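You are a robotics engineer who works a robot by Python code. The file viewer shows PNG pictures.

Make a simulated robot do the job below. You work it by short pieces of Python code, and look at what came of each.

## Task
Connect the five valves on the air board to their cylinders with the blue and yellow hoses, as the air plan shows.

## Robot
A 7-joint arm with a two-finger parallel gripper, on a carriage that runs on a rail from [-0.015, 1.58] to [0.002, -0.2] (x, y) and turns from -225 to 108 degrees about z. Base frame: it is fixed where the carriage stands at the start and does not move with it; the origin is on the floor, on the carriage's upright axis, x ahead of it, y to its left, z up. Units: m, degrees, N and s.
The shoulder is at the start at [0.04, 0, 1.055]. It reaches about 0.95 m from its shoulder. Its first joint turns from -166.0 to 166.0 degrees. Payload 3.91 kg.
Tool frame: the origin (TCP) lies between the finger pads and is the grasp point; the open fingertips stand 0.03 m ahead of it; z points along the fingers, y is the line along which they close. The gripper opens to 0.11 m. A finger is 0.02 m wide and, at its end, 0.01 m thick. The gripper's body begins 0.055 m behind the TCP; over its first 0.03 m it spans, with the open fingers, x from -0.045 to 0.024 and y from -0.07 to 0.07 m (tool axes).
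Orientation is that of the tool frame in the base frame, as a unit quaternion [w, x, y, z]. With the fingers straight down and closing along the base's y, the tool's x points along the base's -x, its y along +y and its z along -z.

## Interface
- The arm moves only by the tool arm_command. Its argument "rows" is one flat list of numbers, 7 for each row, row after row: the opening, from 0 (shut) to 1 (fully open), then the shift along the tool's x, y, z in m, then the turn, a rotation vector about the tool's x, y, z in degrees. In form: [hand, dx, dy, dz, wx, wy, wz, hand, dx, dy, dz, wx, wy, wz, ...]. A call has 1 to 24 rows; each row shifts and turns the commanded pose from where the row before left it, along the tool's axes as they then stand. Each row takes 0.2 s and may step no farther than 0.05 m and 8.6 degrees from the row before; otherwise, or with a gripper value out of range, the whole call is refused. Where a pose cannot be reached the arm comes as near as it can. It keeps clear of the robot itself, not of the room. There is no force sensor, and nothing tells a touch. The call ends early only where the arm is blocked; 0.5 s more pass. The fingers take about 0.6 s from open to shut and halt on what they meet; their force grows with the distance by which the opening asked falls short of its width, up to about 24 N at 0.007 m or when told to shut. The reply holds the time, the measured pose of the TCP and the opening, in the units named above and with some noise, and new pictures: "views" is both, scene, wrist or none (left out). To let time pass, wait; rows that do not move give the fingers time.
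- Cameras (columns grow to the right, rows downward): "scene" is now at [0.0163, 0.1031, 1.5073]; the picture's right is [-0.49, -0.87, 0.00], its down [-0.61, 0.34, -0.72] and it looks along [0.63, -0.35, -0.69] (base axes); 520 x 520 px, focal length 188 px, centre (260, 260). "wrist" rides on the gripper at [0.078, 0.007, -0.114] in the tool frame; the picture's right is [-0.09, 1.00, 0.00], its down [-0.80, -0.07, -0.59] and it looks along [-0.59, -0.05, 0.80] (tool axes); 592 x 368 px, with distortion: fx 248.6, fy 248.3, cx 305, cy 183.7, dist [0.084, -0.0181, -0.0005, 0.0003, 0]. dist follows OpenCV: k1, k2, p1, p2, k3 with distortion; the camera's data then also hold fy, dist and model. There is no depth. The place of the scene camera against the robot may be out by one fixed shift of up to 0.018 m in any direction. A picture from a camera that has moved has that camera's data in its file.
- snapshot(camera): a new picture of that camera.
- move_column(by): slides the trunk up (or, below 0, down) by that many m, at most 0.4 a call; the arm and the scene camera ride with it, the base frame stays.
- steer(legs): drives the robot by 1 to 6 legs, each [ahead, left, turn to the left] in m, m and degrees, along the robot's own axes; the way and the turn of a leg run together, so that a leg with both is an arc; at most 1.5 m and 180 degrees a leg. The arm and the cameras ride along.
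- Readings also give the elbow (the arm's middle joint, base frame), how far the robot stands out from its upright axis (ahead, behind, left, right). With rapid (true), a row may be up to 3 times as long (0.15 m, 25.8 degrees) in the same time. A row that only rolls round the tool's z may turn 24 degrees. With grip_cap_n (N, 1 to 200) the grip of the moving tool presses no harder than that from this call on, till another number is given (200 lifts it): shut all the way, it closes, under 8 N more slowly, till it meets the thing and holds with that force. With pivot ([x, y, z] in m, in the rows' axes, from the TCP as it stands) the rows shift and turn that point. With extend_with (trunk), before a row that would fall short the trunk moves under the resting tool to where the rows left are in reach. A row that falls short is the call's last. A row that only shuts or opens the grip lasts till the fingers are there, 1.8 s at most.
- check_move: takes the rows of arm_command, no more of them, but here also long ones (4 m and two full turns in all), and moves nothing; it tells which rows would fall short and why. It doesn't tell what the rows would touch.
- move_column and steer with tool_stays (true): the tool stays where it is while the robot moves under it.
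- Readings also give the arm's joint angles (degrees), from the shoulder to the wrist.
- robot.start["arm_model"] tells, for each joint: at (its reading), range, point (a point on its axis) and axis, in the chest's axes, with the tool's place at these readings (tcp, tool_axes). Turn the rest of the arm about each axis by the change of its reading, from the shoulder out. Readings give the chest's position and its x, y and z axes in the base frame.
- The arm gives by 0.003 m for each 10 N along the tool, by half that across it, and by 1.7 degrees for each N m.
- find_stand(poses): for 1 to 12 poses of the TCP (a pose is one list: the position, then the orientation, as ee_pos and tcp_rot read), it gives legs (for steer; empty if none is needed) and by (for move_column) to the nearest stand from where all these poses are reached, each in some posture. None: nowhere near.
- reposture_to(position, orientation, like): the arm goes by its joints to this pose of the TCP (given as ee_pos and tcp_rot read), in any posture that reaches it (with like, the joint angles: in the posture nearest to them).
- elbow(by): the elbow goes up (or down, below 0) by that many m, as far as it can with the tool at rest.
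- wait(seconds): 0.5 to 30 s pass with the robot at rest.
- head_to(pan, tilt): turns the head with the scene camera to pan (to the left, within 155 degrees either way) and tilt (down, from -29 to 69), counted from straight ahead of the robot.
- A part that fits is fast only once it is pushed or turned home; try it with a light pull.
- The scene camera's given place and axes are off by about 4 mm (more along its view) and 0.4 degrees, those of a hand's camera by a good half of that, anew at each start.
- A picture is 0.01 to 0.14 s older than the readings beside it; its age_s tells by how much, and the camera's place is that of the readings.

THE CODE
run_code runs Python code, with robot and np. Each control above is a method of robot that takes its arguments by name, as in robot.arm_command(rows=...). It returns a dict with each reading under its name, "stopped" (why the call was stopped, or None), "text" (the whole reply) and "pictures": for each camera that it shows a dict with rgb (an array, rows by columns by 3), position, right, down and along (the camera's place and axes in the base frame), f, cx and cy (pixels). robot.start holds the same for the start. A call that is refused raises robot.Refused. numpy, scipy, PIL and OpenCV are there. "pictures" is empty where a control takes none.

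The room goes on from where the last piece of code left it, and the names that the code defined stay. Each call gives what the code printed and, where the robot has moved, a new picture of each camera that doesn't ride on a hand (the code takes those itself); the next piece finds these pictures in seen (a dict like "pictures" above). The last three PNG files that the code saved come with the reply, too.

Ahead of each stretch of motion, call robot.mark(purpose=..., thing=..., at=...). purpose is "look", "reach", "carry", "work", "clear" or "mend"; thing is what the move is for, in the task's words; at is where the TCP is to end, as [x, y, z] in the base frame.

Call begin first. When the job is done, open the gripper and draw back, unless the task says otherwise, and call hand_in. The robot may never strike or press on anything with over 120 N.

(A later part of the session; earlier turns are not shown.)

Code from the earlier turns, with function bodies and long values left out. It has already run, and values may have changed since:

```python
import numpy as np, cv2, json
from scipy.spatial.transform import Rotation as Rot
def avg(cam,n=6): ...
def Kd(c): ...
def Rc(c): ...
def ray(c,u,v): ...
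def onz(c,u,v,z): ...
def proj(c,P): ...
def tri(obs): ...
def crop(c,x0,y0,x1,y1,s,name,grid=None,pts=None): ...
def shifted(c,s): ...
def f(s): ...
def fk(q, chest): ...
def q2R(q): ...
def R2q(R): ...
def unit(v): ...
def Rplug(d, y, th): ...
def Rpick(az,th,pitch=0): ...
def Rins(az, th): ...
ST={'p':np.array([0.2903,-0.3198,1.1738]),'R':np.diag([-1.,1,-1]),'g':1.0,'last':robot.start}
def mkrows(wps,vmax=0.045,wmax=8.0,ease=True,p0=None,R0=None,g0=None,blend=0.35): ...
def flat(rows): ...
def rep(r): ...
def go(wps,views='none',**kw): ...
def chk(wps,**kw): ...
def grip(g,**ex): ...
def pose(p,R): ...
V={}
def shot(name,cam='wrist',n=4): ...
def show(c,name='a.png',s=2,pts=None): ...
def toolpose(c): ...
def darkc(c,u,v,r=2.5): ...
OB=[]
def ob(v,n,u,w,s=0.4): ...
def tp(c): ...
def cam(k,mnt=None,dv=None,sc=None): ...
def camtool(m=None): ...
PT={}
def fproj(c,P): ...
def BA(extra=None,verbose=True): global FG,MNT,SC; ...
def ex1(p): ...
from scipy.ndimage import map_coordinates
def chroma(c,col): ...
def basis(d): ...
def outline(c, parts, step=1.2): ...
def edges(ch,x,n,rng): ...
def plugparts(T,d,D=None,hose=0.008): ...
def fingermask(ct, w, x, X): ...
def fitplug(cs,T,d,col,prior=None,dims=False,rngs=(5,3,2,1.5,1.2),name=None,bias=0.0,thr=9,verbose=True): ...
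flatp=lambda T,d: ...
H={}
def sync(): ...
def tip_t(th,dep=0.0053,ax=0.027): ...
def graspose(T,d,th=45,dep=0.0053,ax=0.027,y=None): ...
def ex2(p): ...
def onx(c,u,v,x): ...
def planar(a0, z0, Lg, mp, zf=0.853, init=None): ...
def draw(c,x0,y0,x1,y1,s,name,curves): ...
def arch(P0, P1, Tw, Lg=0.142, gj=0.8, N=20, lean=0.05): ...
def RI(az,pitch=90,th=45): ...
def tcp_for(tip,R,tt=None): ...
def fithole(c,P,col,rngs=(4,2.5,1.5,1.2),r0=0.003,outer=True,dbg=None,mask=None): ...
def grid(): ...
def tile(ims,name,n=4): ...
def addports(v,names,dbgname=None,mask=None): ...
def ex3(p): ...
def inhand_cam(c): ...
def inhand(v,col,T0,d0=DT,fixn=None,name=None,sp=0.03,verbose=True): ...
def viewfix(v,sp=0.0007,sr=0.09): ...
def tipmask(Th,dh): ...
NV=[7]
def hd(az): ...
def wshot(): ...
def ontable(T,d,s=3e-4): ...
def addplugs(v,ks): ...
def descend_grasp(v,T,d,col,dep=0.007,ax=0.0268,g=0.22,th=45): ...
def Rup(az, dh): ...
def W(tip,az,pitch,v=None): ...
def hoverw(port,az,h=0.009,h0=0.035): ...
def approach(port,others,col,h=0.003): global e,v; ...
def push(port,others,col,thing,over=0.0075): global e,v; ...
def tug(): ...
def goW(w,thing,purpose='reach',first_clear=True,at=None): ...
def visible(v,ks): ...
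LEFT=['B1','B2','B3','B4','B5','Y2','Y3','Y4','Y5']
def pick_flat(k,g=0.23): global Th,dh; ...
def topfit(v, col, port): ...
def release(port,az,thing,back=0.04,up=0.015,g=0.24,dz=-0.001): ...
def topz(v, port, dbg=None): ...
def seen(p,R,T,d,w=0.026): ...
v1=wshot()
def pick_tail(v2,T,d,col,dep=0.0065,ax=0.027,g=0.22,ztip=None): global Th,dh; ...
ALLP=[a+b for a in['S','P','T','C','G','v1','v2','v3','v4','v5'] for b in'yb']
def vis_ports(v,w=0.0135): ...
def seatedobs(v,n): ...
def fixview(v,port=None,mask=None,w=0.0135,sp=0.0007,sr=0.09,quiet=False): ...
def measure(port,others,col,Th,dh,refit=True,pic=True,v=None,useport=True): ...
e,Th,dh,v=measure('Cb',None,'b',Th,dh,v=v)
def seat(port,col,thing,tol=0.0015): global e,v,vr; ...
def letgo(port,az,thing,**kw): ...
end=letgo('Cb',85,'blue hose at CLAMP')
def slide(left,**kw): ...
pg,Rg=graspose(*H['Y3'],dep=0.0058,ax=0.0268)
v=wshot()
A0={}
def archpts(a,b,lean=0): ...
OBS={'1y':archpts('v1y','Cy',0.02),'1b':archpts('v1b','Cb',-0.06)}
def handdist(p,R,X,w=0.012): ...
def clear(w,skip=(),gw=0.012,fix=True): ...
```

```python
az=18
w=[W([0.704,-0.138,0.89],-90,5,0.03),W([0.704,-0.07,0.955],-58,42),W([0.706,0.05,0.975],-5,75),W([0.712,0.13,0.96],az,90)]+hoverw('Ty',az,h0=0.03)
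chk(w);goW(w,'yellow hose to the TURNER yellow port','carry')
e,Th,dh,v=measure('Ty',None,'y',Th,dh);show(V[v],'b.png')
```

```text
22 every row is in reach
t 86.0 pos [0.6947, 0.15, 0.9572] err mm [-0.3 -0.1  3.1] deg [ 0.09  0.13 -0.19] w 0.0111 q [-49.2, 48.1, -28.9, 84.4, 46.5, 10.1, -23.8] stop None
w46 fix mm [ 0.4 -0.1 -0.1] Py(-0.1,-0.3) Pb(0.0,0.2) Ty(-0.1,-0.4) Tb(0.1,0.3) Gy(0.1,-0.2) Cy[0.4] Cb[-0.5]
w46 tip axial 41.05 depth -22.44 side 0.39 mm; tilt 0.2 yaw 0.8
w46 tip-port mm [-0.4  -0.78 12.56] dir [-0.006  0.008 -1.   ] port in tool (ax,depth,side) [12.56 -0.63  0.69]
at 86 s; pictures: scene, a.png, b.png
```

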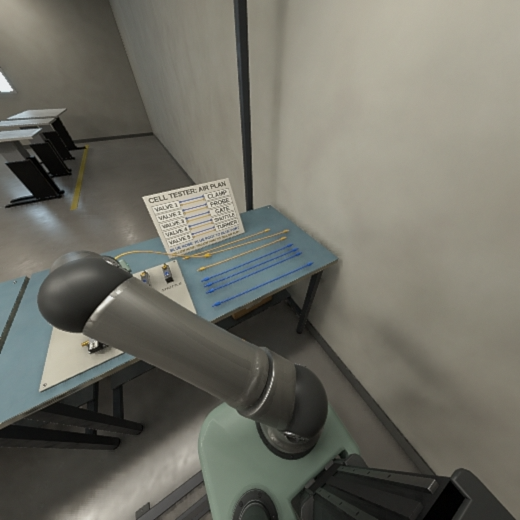

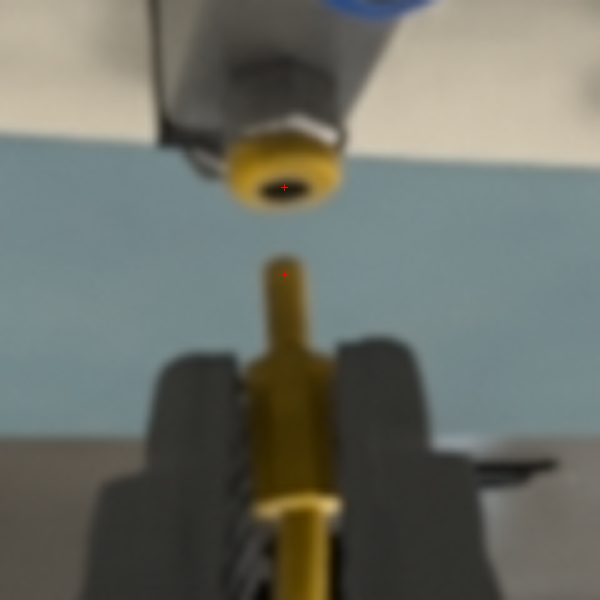

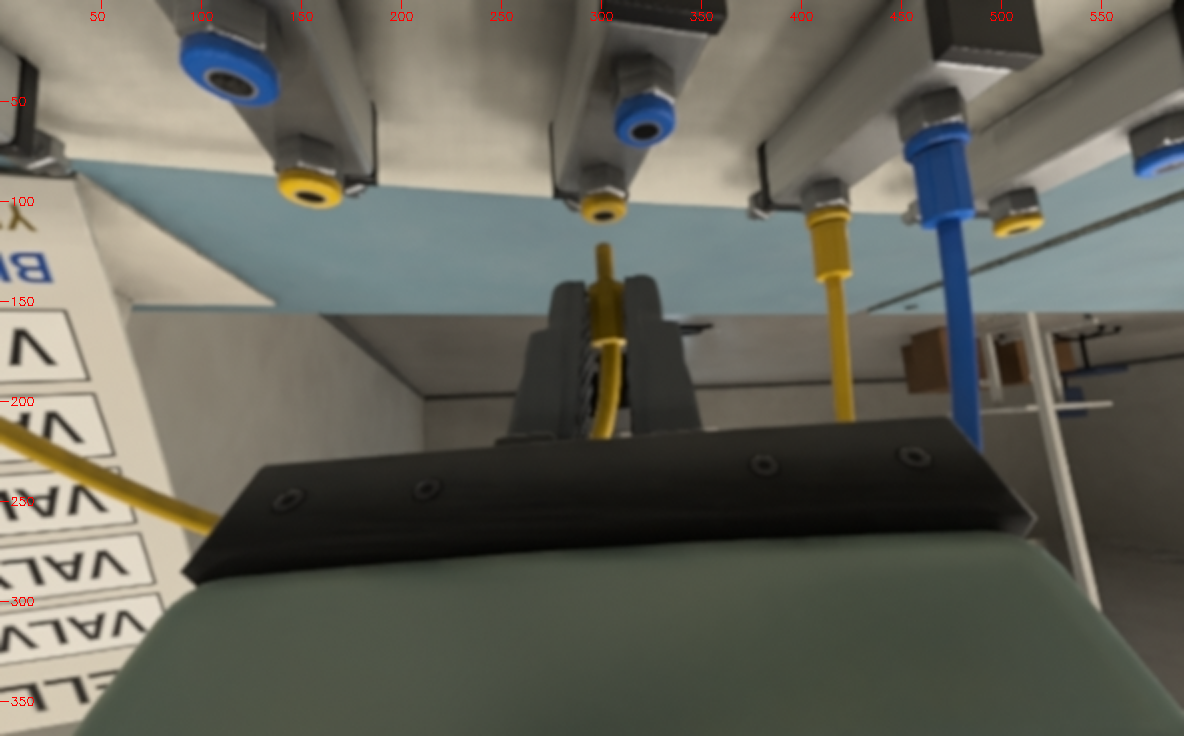

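```python
seat('Ty','y','yellow hose into the TURNER yellow port')
end=letgo('Ty',18,'yellow hose at TURNER')
s=shot('s12','scene',8);crop(s,110,215,300,310,6,'a.png',10)
```

```text
t 86.8 pos [0.6973, 0.1498, 0.9469] err mm [ 1.9 -1.   2.3] deg [ 0.09  0.13 -0.19] w 0.0111 q [-48.5, 49.0, -28.1, 83.9, 46.6, 9.4, -23.9] stop None
w47 fix mm [0.2 0.4 0.7] Py(-0.1,-0.3) Pb(-0.0,0.2) Tb(0.2,0.2) Gy(0.1,-0.3) Ty(-0.1,0.1) Cy[0.4] Cb[-0.6]
w47 tip-port mm [1.75 0.41 3.87] dir [-0.007  0.008 -1.   ] port in tool (ax,depth,side) [3.87 1.79 0.16]
t 87.5 pos [0.6954, 0.1508, 0.9451] err mm [1.4 0.3 2.4] deg [ 0.09  0.13 -0.19] w 0.0111 q [-48.3, 49.0, -27.5, 84.3, 46.7, 8.8, -24.2] stop None
w48 fix mm [ 0.4 -0.3  1. ] Py(-0.0,-0.3) Pb(-0.0,0.2) Tb(0.1,0.2) Gy(0.1,-0.2) Ty(-0.1,0.1) Cy[0.4] Cb[-0.6]
w48 tip-port mm [0.18 0.26 1.37] dir [-0.006  0.008 -1.   ] port in tool (ax,depth,side) [ 1.37  0.25 -0.18]
t 88.6 pos [0.6945, 0.1495, 0.9313] err mm [ 0.6 -0.8  9.8] deg [ 0.4  -0.81 -0.25] w 0.0111 q [-46.1, 49.4, -23.6, 85.1, 46.7, 4.8, -25.7] stop None
w49 fix mm [0.4 0.5 1.1] Py(-0.0,-0.2) Pb(0.0,0.3) Gy(0.1,-0.1) Cy[0.5] Cb[-0.4]
w49 tip-port mm [  0.44   0.32 -11.77] dir [ 0.011  0.014 -1.   ] port in tool (ax,depth,side) [-11.78   0.31  -0.23]
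depth by reading 12.4, top 20.1
t 89.3 pos [0.6956, 0.1498, 0.9327] err mm [ 1.7 -0.5  2.1] deg [ 0.22 -0.   -0.13] w 0.0111 q [-46.7, 49.5, -24.9, 84.6, 46.6, 6.7, -25.0] stop None
w50 fix mm [-0.1  0.   0.3] Py(-0.0,-0.2) Pb(-0.0,0.2) Tb(0.1,0.1) Gy(0.0,-0.2) Cy[0.4] Cb[-0.6]
w50 tip-port mm [  0.34   0.33 -11.74] dir [-0.004  0.01  -1.   ] port in tool (ax,depth,side) [-11.74   0.4   -0.25]
after pull: moved 0.0 mm, top 20.3
t 89.9 pos [0.6951, 0.1491, 0.9321] err mm [ 1.2 -1.2  2.5] deg [ 0.24  0.15 -0.25] w 0.026 q [-46.6, 49.4, -24.7, 84.7, 46.5, 6.7, -25.1] stop None
w51 fix mm [ 0.1 -0.3  0.1] Py(0.0,-0.2) Pb(-0.1,0.2) Tb(0.0,0.2) Gy(0.1,-0.3) Cy[0.4] Cb[-0.6]
top after release 20.2
at 90 s; pictures: scene, b.png, c.png, a.png
```

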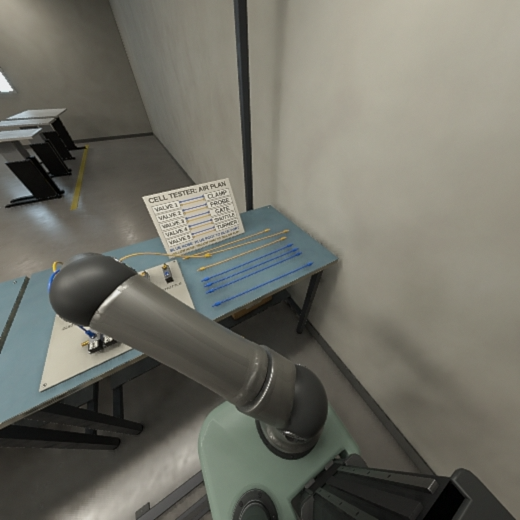

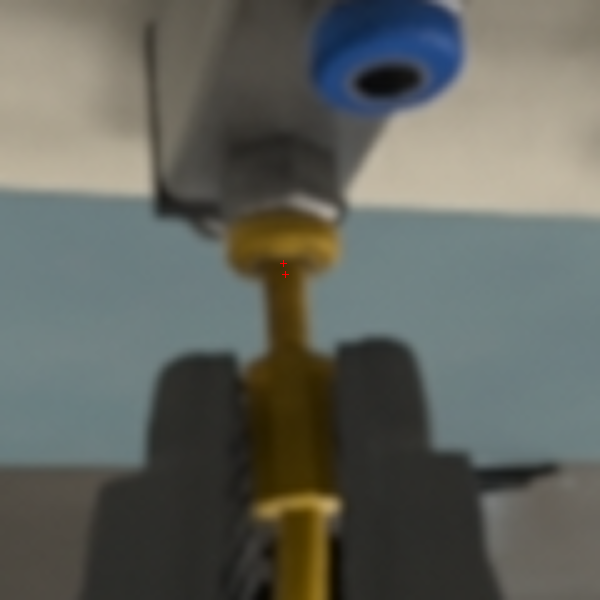

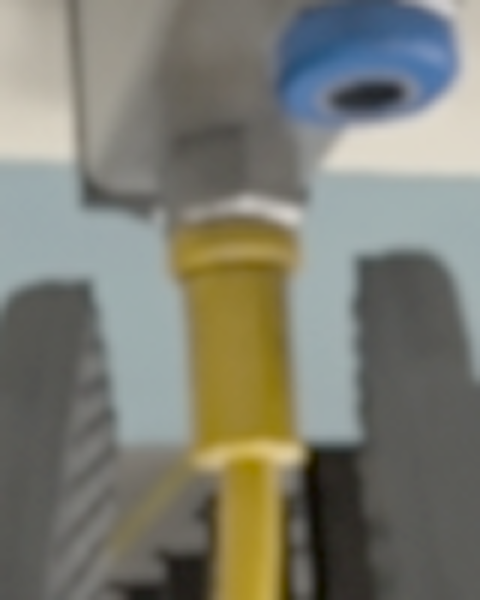

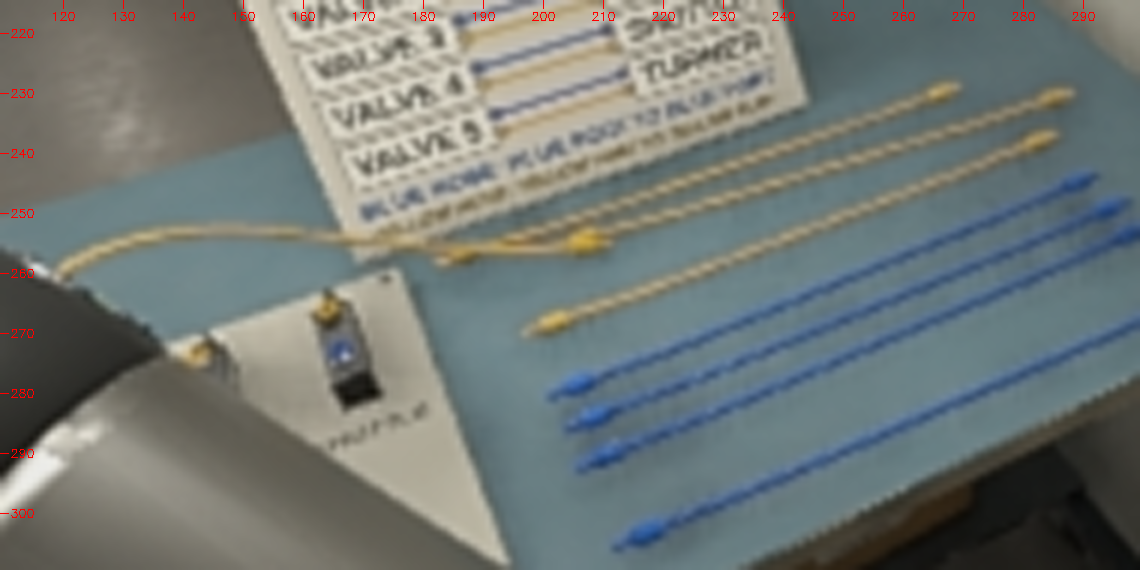

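```python
def tailpts(port,Tend):
    P,a=planar(np.pi/2,PT[port][2]+0.02,0.15,0.03);e=(np.array(Tend)-PT[port])*[1,1,0];L=np.linalg.norm(e)
    X=PT[port]*[1,1,0]+np.outer(P[:,0]/P[-1,0],e)+np.outer(P[:,1],[0,0,1]);X=np.r_[[PT[port]],X];s=np.linspace(0,len(X)-1,70);return np.array([np.interp(s,np.arange(len(X)),X[:,i]) for i in range(3)]).T
Ty_end=onz(cam('s12'),211.5,255,0.853);print(Ty_end);OBS['tailTy']=tailpts('Ty',Ty_end)
pg,Rg=graspose(*H['B5'],dep=0.0058,ax=0.0268)
w=[(end,None,0.24,0.03),([0.625,0.06,0.995],RI(5,70),0.24),([0.60,-0.12,0.97],RI(-60,22),0.24),(pg+[0,0,0.028],Rg,0.24)]
clear(w,gw=0.026,skip=('Ty',));chk(w)
go(w[:1],ease=False);goW(w[1:],'blue hose, first end',at=pg)
pick_flat('B5')
```

```text
[ 0.7415 -0.2355  0.853 ]
{'1b': '33mm body @0/50 (end 389)', 'tailTy': '8mm tip @0/50 (end 91)', 'ports': '11mm tip @1/50 (end 131)'}
20 every row is in reach
t 90.8 pos [0.6549, 0.1364, 0.9463] err mm [-1.  -1.6  0.7] deg [ 0.2   0.15 -0.14] w 0.026 q [-47.0, 42.4, -21.7, 94.7, 45.5, 1.9, -26.6] stop None
t 95.0 pos [0.5987, -0.1803, 0.907] err mm [ 0.6 -2.1  0.2] deg [ 0.08  0.18 -0.46] w 0.026 q [-15.4, 55.0, -42.6, 90.9, 74.9, 87.8, 34.8] stop None
view fix mm [-0.89  0.02  1.03] deg [ 0.01 -0.02 -0.04] res px [-0.14  0.24  0.16 -0.06 -0.69 -1.43  0.35  0.46]
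T [ 0.5977 -0.1383  0.8567] d [-0.0129  0.9999 -0.    ] az 90.7 pitch 0.0 n [83] rms 0.24 
t 95.9 pos [0.5984, -0.1765, 0.8795] err mm [0.  1.1 1.1] deg [0.08 0.2  0.05] w 0.026 q [-15.1, 57.8, -41.8, 90.8, 76.6, 86.7, 32.8] stop None
grasp err mm [0.2 2.6 0.7]
t 96.4 pos [0.5984, -0.1762, 0.8795] err mm [0.  1.4 1.1] deg [0.08 0.2  0.05] w 0.0109 q [-15.2, 57.8, -41.8, 90.8, 76.6, 86.7, 32.8] stop None
view fix mm [-0.41 -0.12  0.05] deg [-0.    0.03  0.06] res px [-0.17 -0.03  0.25  0.21 -0.1  -0.16]
T [ 0.5968 -0.1377  0.8567] d [-0.0153  0.9999  0.0002] az 90.9 pitch -0.0 n [98] rms 0.44 
in hand: axial 40.1 depth -23.3 side -0.2 tilt 0.0 yaw -0.0 ['B1', 'B3', 'Y2']
at 96 s; pictures: scene, b.png, a.png
```

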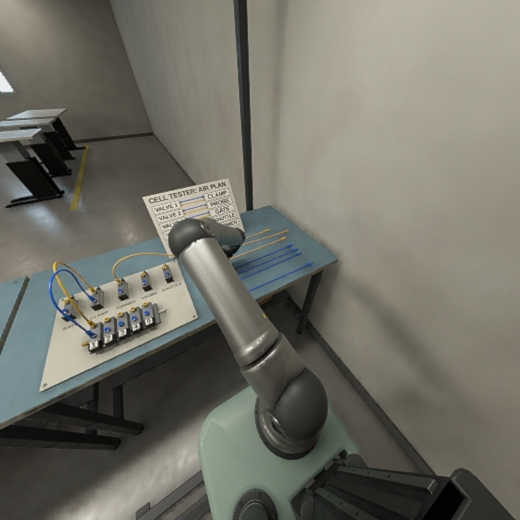

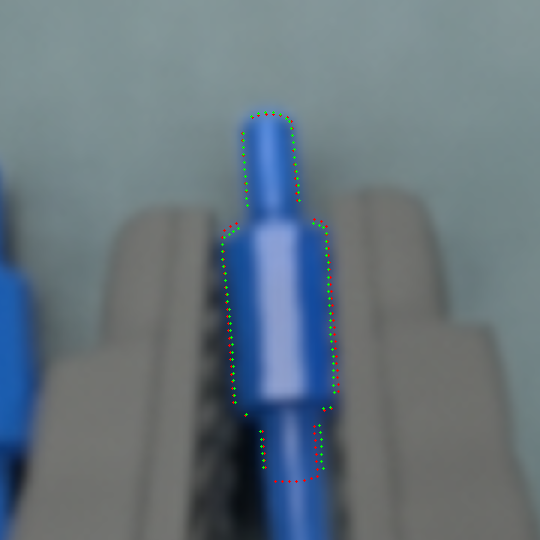

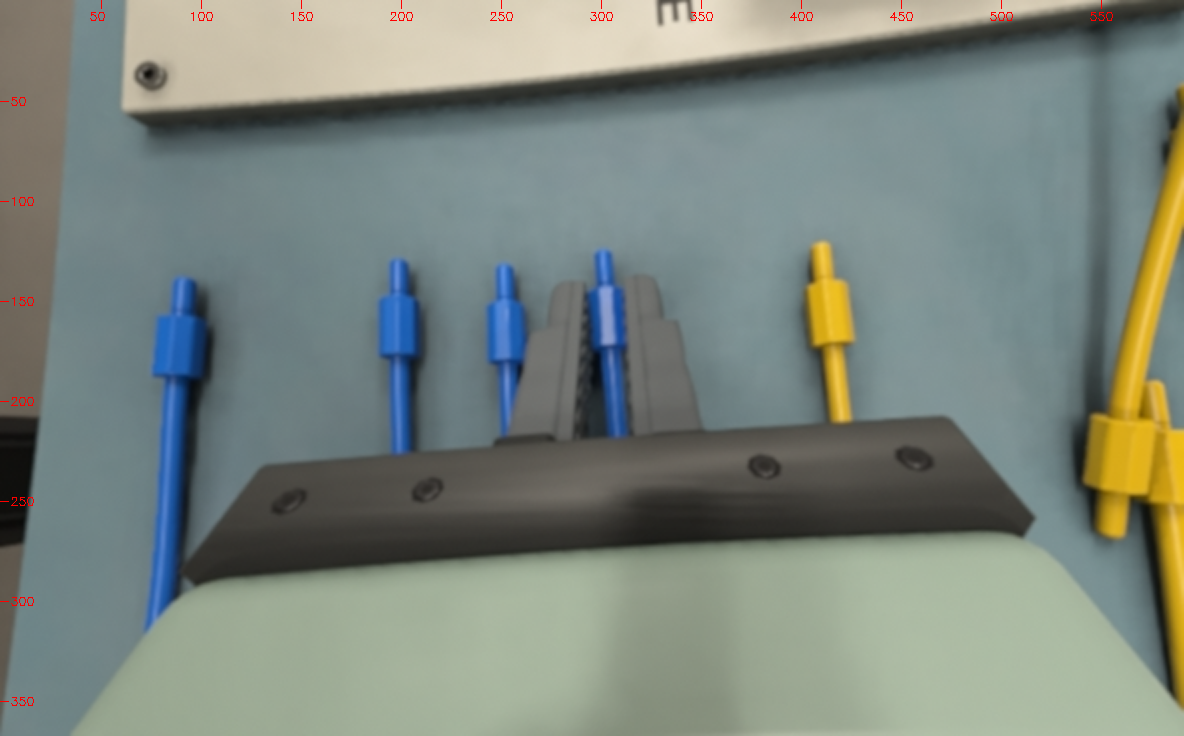

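```python
vYt='w%d'%NV[0]
az=18
w=[W([0.598,-0.134,0.89],-90,5,0.03),W([0.60,-0.065,0.955],-58,42),W([0.62,0.05,0.975],-5,75),W([0.655,0.135,0.96],az,90)]+hoverw('Tb',az,h0=0.03)
clear(w+hoverw('Tb',az,-0.012)[1:],skip=('Tb',));chk(w)
```

```text
{'1y': '40mm body @50/54 (end 42)', '1b': '34mm back @50/54 (end 52)', 'tailTy': '35mm tip @51/54 (end 36)', 'ports': '16mm cam @53/54 (end 16)'}
22 every row is in reach
at 96 s; pictures: scene
```

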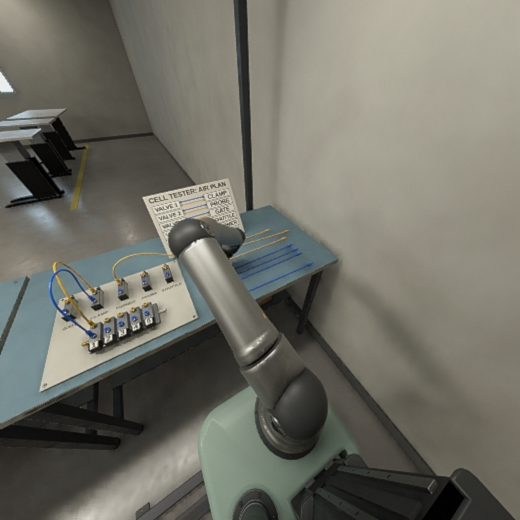

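```python
az=13
w=[W([0.598,-0.134,0.89],-90,5,0.03),W([0.60,-0.065,0.955],-60,42),W([0.62,0.05,0.975],-8,75),W([0.655,0.135,0.96],az,90)]+hoverw('Tb',az,h=0.007,h0=0.03)
goW(w,'blue hose to the TURNER blue port','carry')
e,Th,dh,v=measure('Tb',None,'b',Th,dh);show(V[v],'b.png')
```

```text
t 101.4 pos [0.648, 0.1534, 0.9522] err mm [0.3 2.1 1.8] deg [ 0.28  0.23 -0.31] w 0.0109 q [-57.7, 45.8, -34.1, 92.6, 39.7, 6.6, -9.1] stop None
w54 fix mm [ 0.1 -0.4  0.9] Sy(-0.0,0.2) Py(0.0,-0.2) Pb(-0.1,0.1) Tb(0.1,-0.1) Gy(0.2,-0.1) Gb(-0.1,0.2) Cy[0.2] Cb[-0.3]
w54 tip axial 39.59 depth -23.25 side 0.19 mm; tilt 0.0 yaw -0.2
w54 tip-port mm [1.09 1.73 9.69] dir [-0.004  0.002 -1.   ] port in tool (ax,depth,side) [ 9.68  1.42 -1.51]
at 101 s; pictures: scene, a.png, b.png
```

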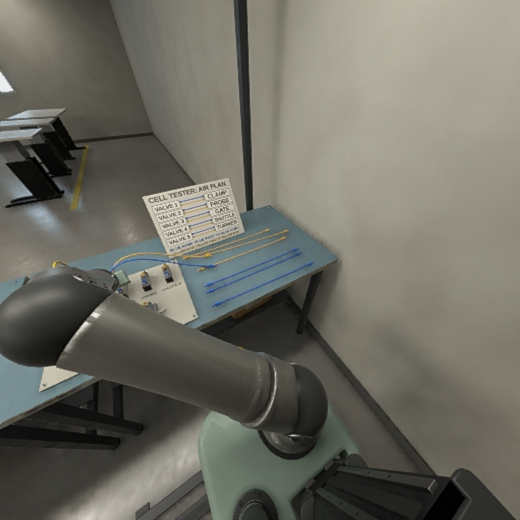

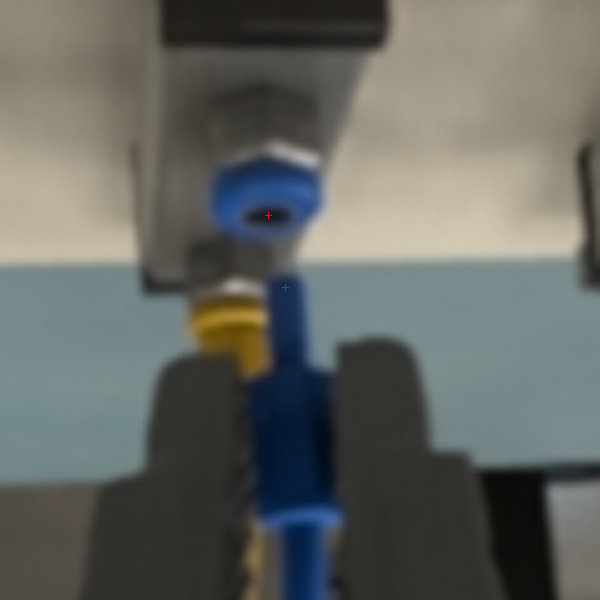

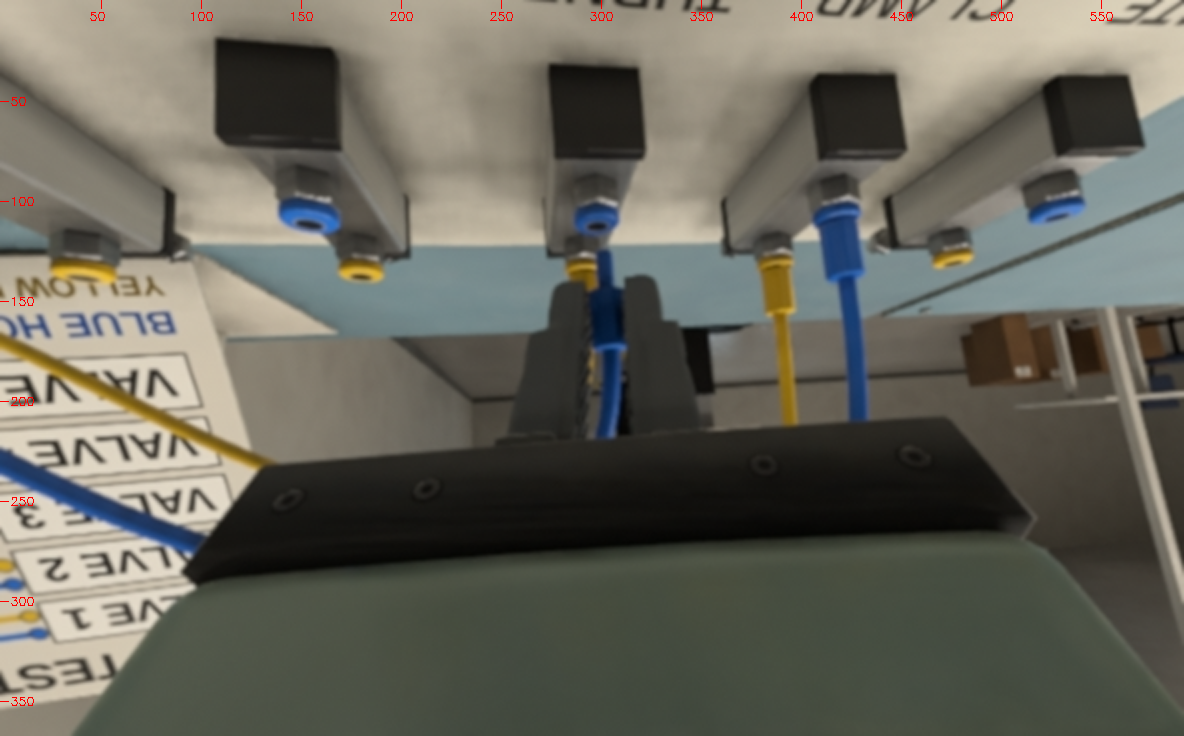

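```python
seat('Tb','b','blue hose into the TURNER blue port')
end=letgo('Tb',13,'blue hose at TURNER')
s=shot('s13','scene',8);crop(s,110,215,300,310,6,'a.png',10)
```

```text
t 102.1 pos [0.6466, 0.1507, 0.9447] err mm [-0.   1.1  1. ] deg [ 0.28  0.23 -0.31] w 0.0109 q [-56.9, 45.8, -32.7, 93.3, 39.6, 5.3, -9.6] stop None
w55 fix mm [0.9 0.  1.4] Sy(0.0,0.3) Py(0.0,-0.4) Pb(-0.2,0.1) Gy(0.3,-0.4) Gb(-0.2,0.2) Tb(0.3,0.3) Cy[0.2] Cb[-0.3]
w55 tip-port mm [-0.32 -0.5   3.18] dir [-0.003  0.002 -1.   ] port in tool (ax,depth,side) [ 3.18 -0.43  0.39]
t 103.5 pos [0.646, 0.1508, 0.9302] err mm [-0.8  0.9  9.5] deg [ 0.72 -0.75 -0.17] w 0.0109 q [-54.9, 46.4, -29.3, 94.1, 39.6, 1.5, -10.1] stop None
w56 fix mm [ 0.4 -0.3  1.2] Sy(-0.1,0.4) Py(0.1,-0.1) Pb(0.0,0.1) Gy(-0.0,-0.3) Gb(-0.1,0.2) Cy[0.3] Cb[-0.1]
w56 tip-port mm [ -0.91  -0.31 -11.71] dir [ 0.013  0.008 -1.   ] port in tool (ax,depth,side) [-11.7   -1.14   0.21]
depth by reading 11.3, top 19.9
t 104.1 pos [0.6465, 0.1509, 0.9305] err mm [-0.3  1.   0.7] deg [ 0.39  0.24 -0.27] w 0.0109 q [-55.3, 46.4, -30.2, 93.8, 39.5, 3.0, -9.9] stop None
w57 fix mm [ 0.4 -0.3  0.5] Sy(0.0,0.3) Py(-0.0,-0.1) Pb(-0.0,-0.1) Gy(0.2,-0.3) Gb(-0.1,0.4) Cy[0.2] Cb[-0.2]
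w57 tip-port mm [ -1.09  -0.29 -11.72] dir [-0.002  0.004 -1.   ] port in tool (ax,depth,side) [-11.72  -1.12   0.13]
after pull: moved -0.0 mm, top 20.0
t 105.4 pos [0.6462, 0.1514, 0.9315] err mm [-0.6  1.5  2.7] deg [ 0.28  0.23 -0.31] w 0.0258 q [-55.5, 46.5, -30.3, 93.8, 39.5, 3.2, -9.8] stop None
w58 fix mm [-0.2  0.2 -0.6] Sy(0.0,0.2) Py(0.0,-0.2) Pb(-0.0,-0.1) Gy(0.3,-0.4) Gb(-0.2,0.3) Cy[0.2] Cb[-0.2]
top after release 20.1
at 105 s; pictures: scene, b.png, c.png, a.png
```

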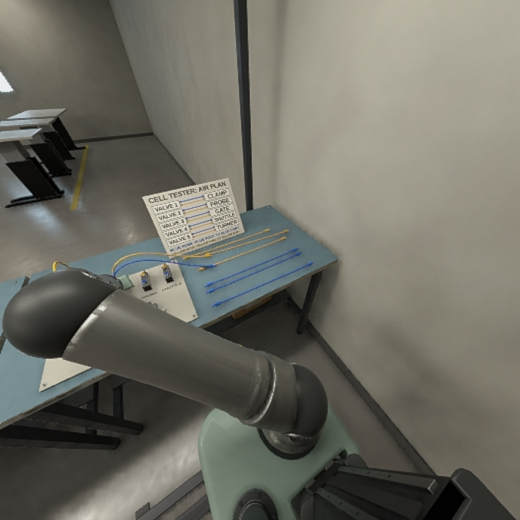

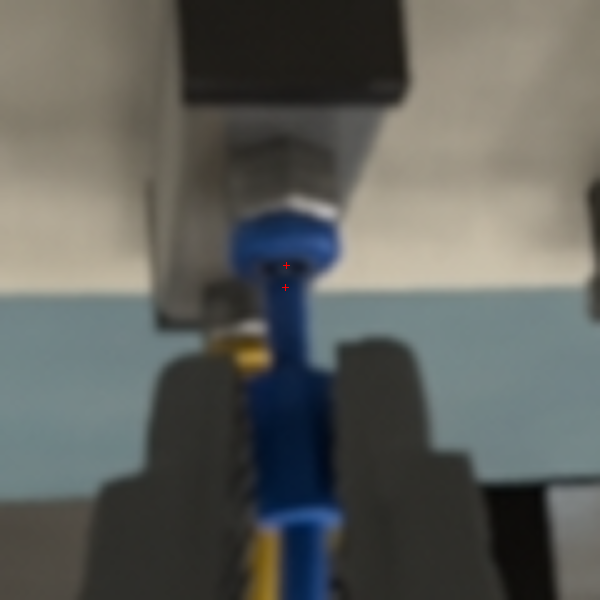

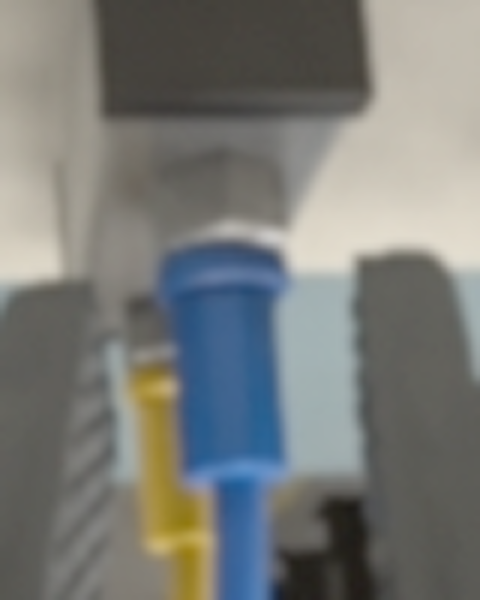

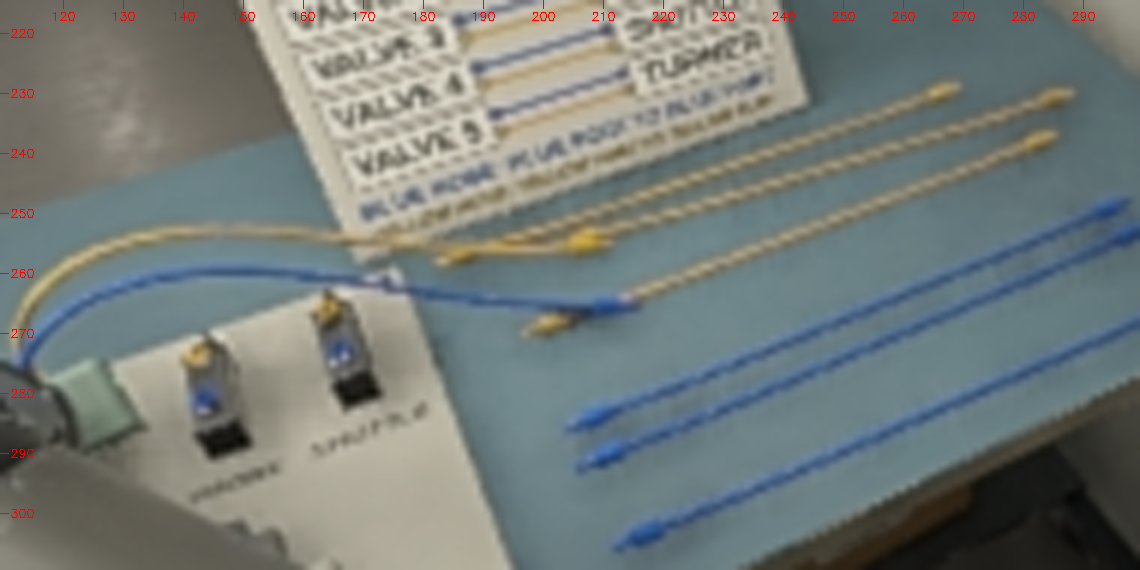

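```python
Tb_end=onz(cam('s13'),215.7,265.5,0.854);print(Tb_end);OBS['tailTb']=tailpts('Tb',Tb_end)
T=Tb_end;d=unit(hd(-100)-[0,0,0.27])
def sidepose(T,d,az=45,pt=42):
    a=np.degrees(np.arctan2(d[1],d[0]))+100;Rz=Rot.from_rotvec([0,0,np.radians(a)]).as_matrix()
    return T*[1,1,0]+Rz@np.array([-0.06,0.06,0])+[0,0,T[2]+0.112],RI(az+a,pt)
ps,Rs_=sidepose(T,d);print(seen(ps,Rs_,T,d))
w=[(end,None,0.24,0.03),([0.585,0.06,0.995],RI(20,72),0.24),(ps,Rs_,0.24)]
clear(w,gw=0.026,skip=('Tb',));chk(w)
go(w[:1],ease=False);goW(w[1:],'blue hose, free end',at=T+[0,0.03,0.03])
v1=wshot();show(V[v1],'a.png');x=fproj(cam(v1),T)[0].astype(int);crop(V[v1],x[0]-50,x[1]-40,x[0]+70,x[1]+60,8,'b.png',10)
```

```text
[ 0.6595 -0.2278  0.854 ]
Traceback (most recent call last):
  File "code68", line 7, in <module>
    ps,Rs_=sidepose(T,d);print(seen(ps,Rs_,T,d))
                               ~~~~^^^^^^^^^^^^
TypeError: 'dict' object is not callable
at 105 s; pictures: none, as the robot has not moved
```

```python
def isvis(p,R,T,d,w=0.026):
    X=np.array([T-d*s for s in np.linspace(0,0.04,9)]);X=np.r_[X+R[:,1]*0.009,X-R[:,1]*0.009];Xt=(X-p)@R;ct=camtool();x=fproj(ct,Xt)
    ok=~fingermask(ct,w,x,Xt)&(x[:,1]>8)&(x[:,0]>8)&(x[:,0]<584);vd=unit(T-(p+R@ct['position']));n=unit(np.cross(d,[0,0,1.]))
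    return ok.mean().round(2),round(float(np.degrees(np.arcsin(abs(vd@n)))),0),x[0].round(0)
print(isvis(ps,Rs_,T,d))
w=[(end,None,0.24,0.03),([0.585,0.06,0.995],RI(20,72),0.24),(ps,Rs_,0.24)]
clear(w,gw=0.026,skip=('Tb',));chk(w)
go(w[:1],ease=False);goW(w[1:],'blue hose, free end',at=T+[0,0.03,0.03])
v1=wshot();show(V[v1],'a.png');x=fproj(cam(v1),T)[0].astype(int);crop(V[v1],x[0]-50,x[1]-40,x[0]+70,x[1]+60,8,'b.png',10)
```

```text
(np.float64(0.94), 27.0, array([224., 122.]))
{'1y': '34mm body @0/30 (end 317)', '1b': '39mm back @1/30 (end 305)', 'tailTb': '9mm tip @0/30 (end 65)', 'ports': '25mm cam @0/30 (end 147)'}
10 every row is in reach
t 106.3 pos [0.6078, 0.1397, 0.9463] err mm [-0.1 -1.2  1.5] deg [ 0.39  0.24 -0.27] w 0.0258 q [-59.0, 40.6, -31.2, 102.1, 38.9, 0.4, -9.8] stop None
t 108.5 pos [0.6011, -0.1669, 0.9653] err mm [ 1.6  0.9 -0.7] deg [ 0.48  0.05 -0.09] w 0.0258 q [-25.9, 39.4, -32.3, 89.1, 20.9, 60.1, -56.8] stop None
at 108 s; pictures: scene, a.png, b.png
```

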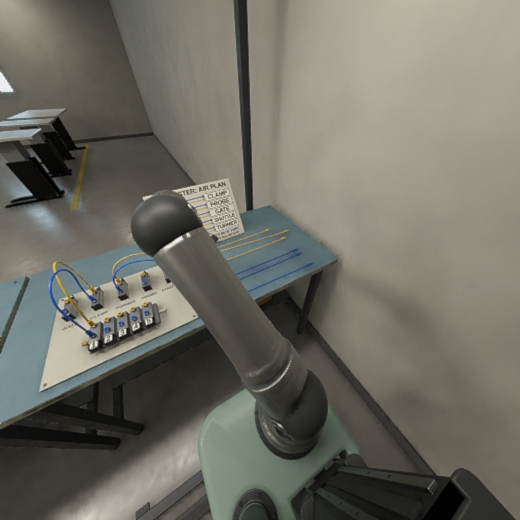

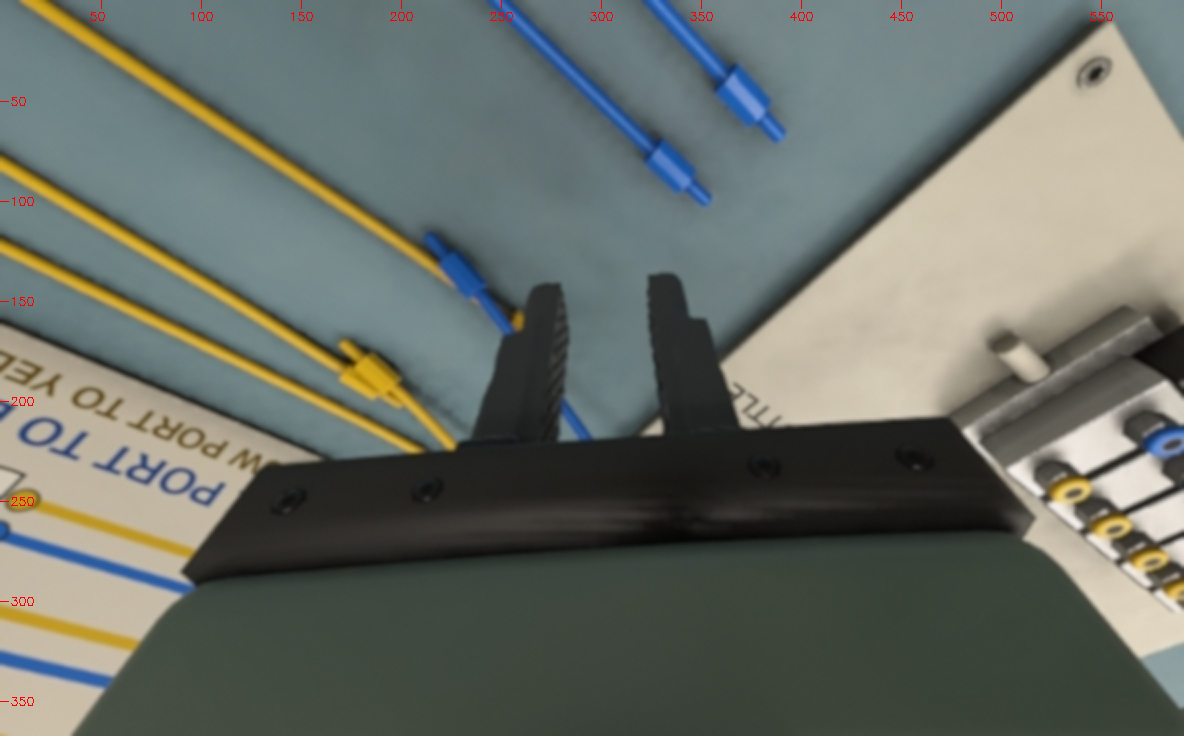

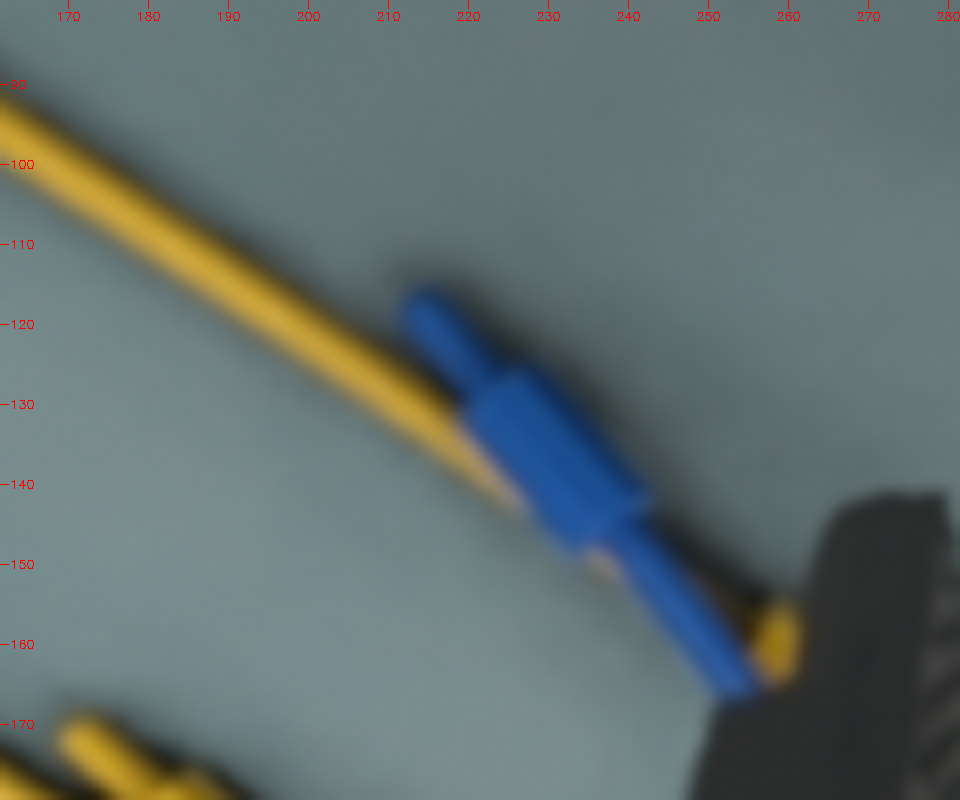

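```python
def addscrews(v):
    c=cam(v);out=0
    for n in('scrA','scrB'):
        x=fproj(c,PT[n])[0]
        if 10<x[0]<582 and 10<x[1]<200-(x[0]-300)*.07 and (x[0]<225 or x[0]>385 or x[1]<120):
            q=darkc(V[v],*x,3.0)
            if np.linalg.norm(np.array(q)-x)<3.5: OB[:]=[o for o in OB if not(o[0]==v and o[1]==n)];ob(v,n,*q,0.35);out+=1
    return out
def fixtable(v,excl=(),sp=0.0007):
    ks=[k for k in visible(v,LEFT) if k not in excl];addplugs(v,ks);n=addscrews(v)+len(ks);print(ks,n)
    if n>=2: viewfix(v,sp=sp)
fixtable(v1,('Y4','Y5','Y2'))
T=onz(cam(v1),214,118,0.8535)
T,d=fitplug([cam(v1)],T,d,'b',lambda T,d:ontable(T,d)+[(np.degrees(np.arctan2(d[1],d[0]))+100)/3],rngs=(3,2,1.5,1.2))
pg,Rg=graspose(T,d);r=go([(pg+[0,0,0.04],Rg,0.22)])
v2=wshot();fixtable(v2,('Y4','Y2'));show(V[v2],'a.png')
T,d=fitplug([cam(v1),cam(v2)],T,d,'b',None,rngs=(3,2,1.5,1.2),name='b.png')
T,d=fitplug([cam(v1),cam(v2)],T,d,'b',ontable,rngs=(2,1.5,1.2))
```

```text
['B3', 'B4'] 3
view fix mm [ 1.11 -0.11 -0.51] deg [-0.01 -0.05 -0.  ] res px [-0.07  0.12  0.05 -0.07 -0.09 -0.03]
T [ 0.6577 -0.2288  0.8533] d [-0.2149 -0.9672 -0.1355] az -102.5 pitch 7.8 n [67] rms 0.31 
t 110.3 pos [0.667, -0.1898, 0.9206] err mm [ 1.1  2.3 -0.6] deg [-0.03  0.15 -0.03] w 0.025 q [-29.5, 61.6, -37.0, 64.4, -3.2, 73.2, -70.4] stop None
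[] 0
T [ 0.6572 -0.2272  0.8549] d [-0.135  -0.9448 -0.2987] az -98.1 pitch 17.4 n [71, 80] rms 0.39 
T [ 0.6572 -0.2272  0.8547] d [-0.1333 -0.9429 -0.3053] az -98.0 pitch 17.8 n [71, 80] rms 0.39
at 110 s; pictures: scene, a.png, b.png
```

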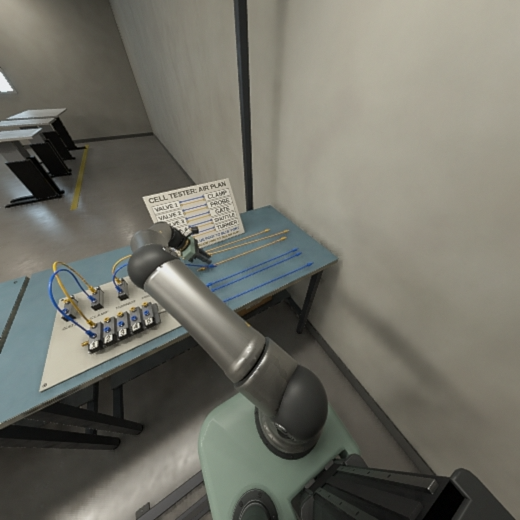

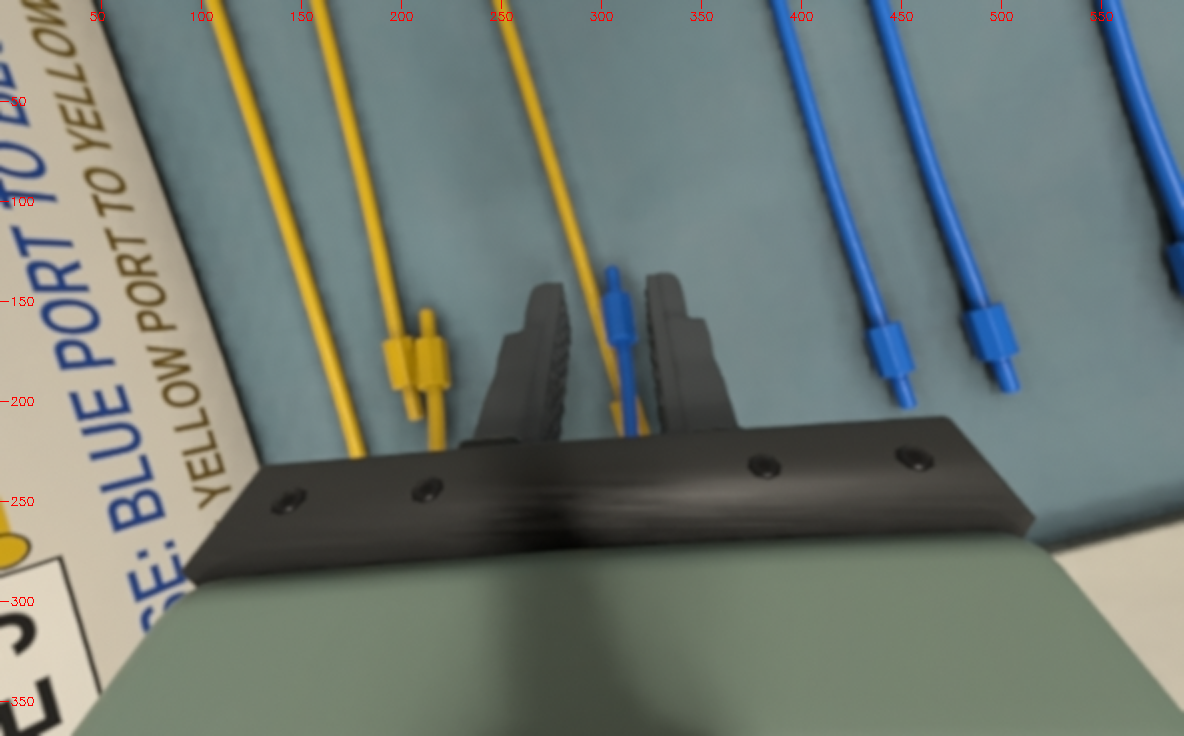

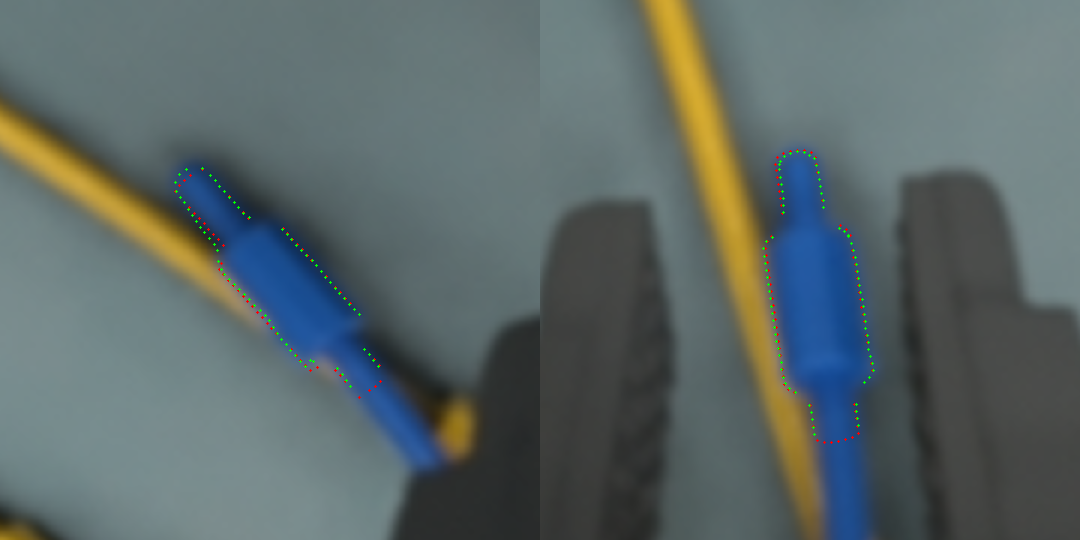

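```python
_edges=edges
def edges(ch,x,n,rng):
    off,st=_edges(ch,x,n,rng);P=x+n*(off[:,None]+2.0);o=map_coordinates(ch,[P[:,1],P[:,0]],order=3,prefilter=False,mode='nearest')
    return off,np.where(o<-42,0,st)
def visible(v,ks):
    c=cam(v);out=[]
    for k in ks:
        x=fproj(c,np.array([H[k][0],H[k][0]-H[k][1]*0.033]))
        if np.all((x[:,0]>12)&(x[:,0]<580)&(x[:,1]>8)&(x[:,1]<214-(x[:,0]-300)*0.07)) and np.all((x[:,0]<225)|(x[:,0]>385)|(x[:,1]<125)): out.append(k)
    return out
fixtable(v2,('Y4','Y2'))
T,d=fitplug([cam(v1),cam(v2)],T,d,'b',None,rngs=(2,1.5,1.2),name='b.png')
T,d=fitplug([cam(v1),cam(v2)],T,d,'b',ontable,rngs=(2,1.5,1.2))
# the yellow hose under it
for vv in(v1,v2):
    c=cam(vv);X=np.array([H['Y2'][0]-H['Y2'][1]*s for s in np.arange(0.035,0.12,0.01)]);x=fproj(c,X);print(np.round(x.T,1))
crop(V[v2],280,110,340,220,9,'a.png',None,fproj(cam(v2),X))
```

```text
['B3', 'B4'] 2
view fix mm [ 0.64 -0.76 -0.25] deg [-0.01 -0.01  0.01] res px [ 0.09  0.05 -0.2  -0.12]
T [ 0.6577 -0.2279  0.8535] d [-0.135  -0.9462 -0.294 ] az -98.1 pitch 17.1 n [56, 54] rms 0.23 
T [ 0.6577 -0.2279  0.8534] d [-0.1339 -0.9451 -0.2981] az -98.1 pitch 17.3 n [54, 54] rms 0.23 
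[[254.3 245.8 237.1 228.  218.6 208.9 198.8 188.2 177.2]
 [159.  153.4 147.6 141.6 135.4 129.  122.3 115.3 108.1]]
[[311.2 307.6 304.1 300.5 296.9 293.4 289.8 286.2 282.6]
 [197.4 185.8 174.2 162.7 151.2 139.6 128.1 116.5 104.8]]
at 110 s; pictures: b.png, a.png
```

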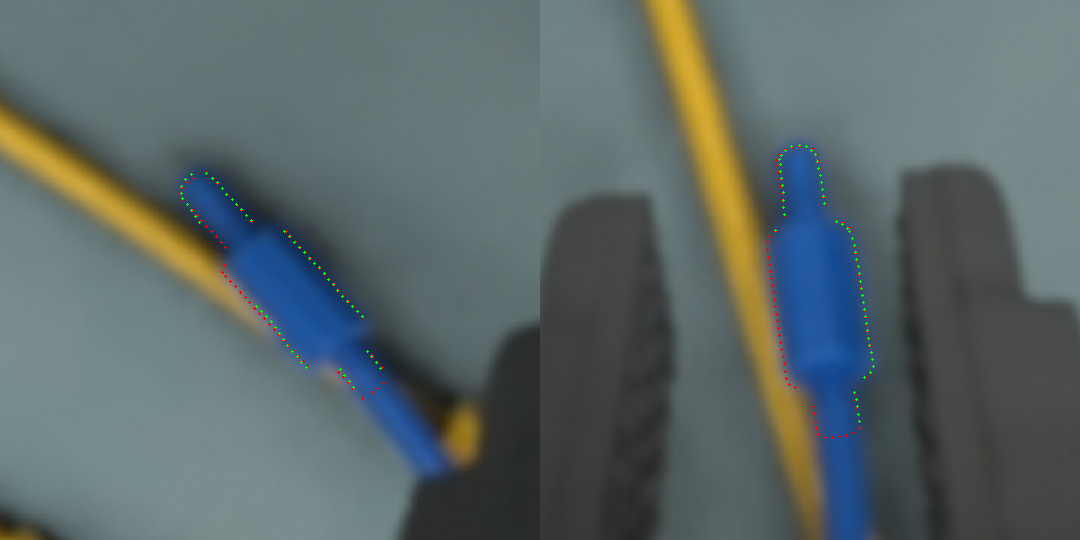

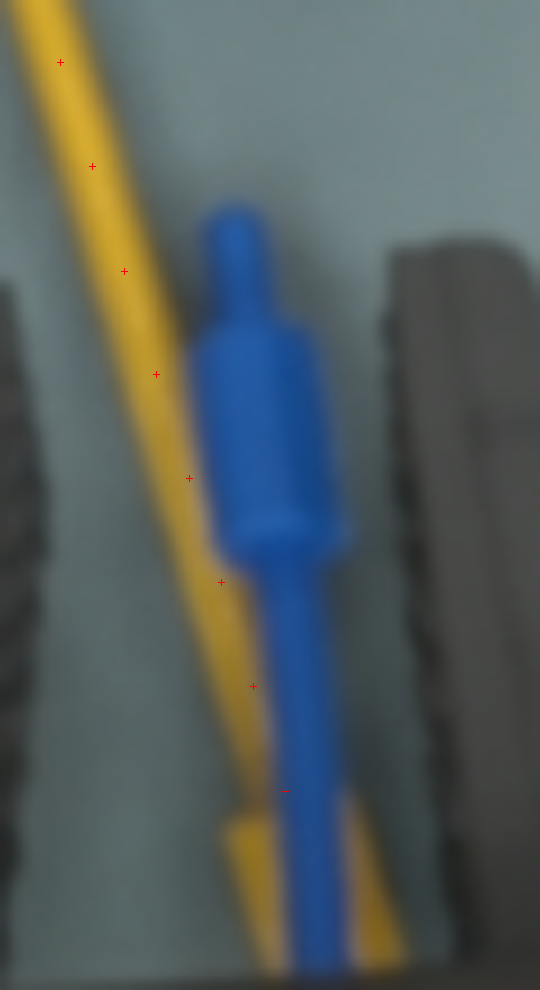

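```python
def pick_nudge(v2,T,d,col,side,up=0.003,back=0.0,dep=0.0058,ax=0.0275,g=0.2,ztip=None):
    global Th,dh
    pg,Rg=graspose(T,d,45,dep,ax);p,R=cam(v2)['tool'];off=(ST['p']-p)*0.7;y=Rg[:,1]*side;b=-d*back
    r=go([(pg+off+b+[0,0,0.012+up],Rg,g,0.035),(pg+off+b+[0,0,up],Rg,g,0.012)])
    r=go([(pg+off+b+y+[0,0,up],Rg,g,0.012),(pg+off+y+[0,0,min(up,0.002)],Rg,g,0.012)])
    v=wshot();crop(V[v],245,90,365,220,6,'c.png');return v,T+y
v3,T2=pick_nudge(v2,T,d,'b',0.02)
cc=cam(v3);T3,d3=fitplug([cc],T2-cc['tool'][1][:,1]*0.005,d,'b',lambda T_,d_:[(T_[2]-0.8534)/2e-5,(d_[2]-d[2])/0.003],rngs=(6,3,2,1.5),name='b.png');show(V[v3],'a.png')
```

```text
t 111.6 pos [0.6606, -0.1955, 0.8907] err mm [-0.7  1.   0.4] deg [ 0.02  0.07 -0.14] w 0.0219 q [-26.7, 57.5, -32.2, 72.6, 0.0, 61.7, -75.9] stop None
t 112.4 pos [0.6423, -0.1919, 0.8918] err mm [0.8 1.8 2.5] deg [ 0.08  0.   -0.05] w 0.0219 q [-28.6, 55.0, -32.5, 78.3, -0.6, 58.9, -75.0] stop None
T [ 0.644  -0.2297  0.8534] d [-0.0539 -0.9529 -0.2985] az -93.2 pitch 17.4 n [46] rms 0.38
at 113 s; pictures: scene, c.png, b.png, a.png
```

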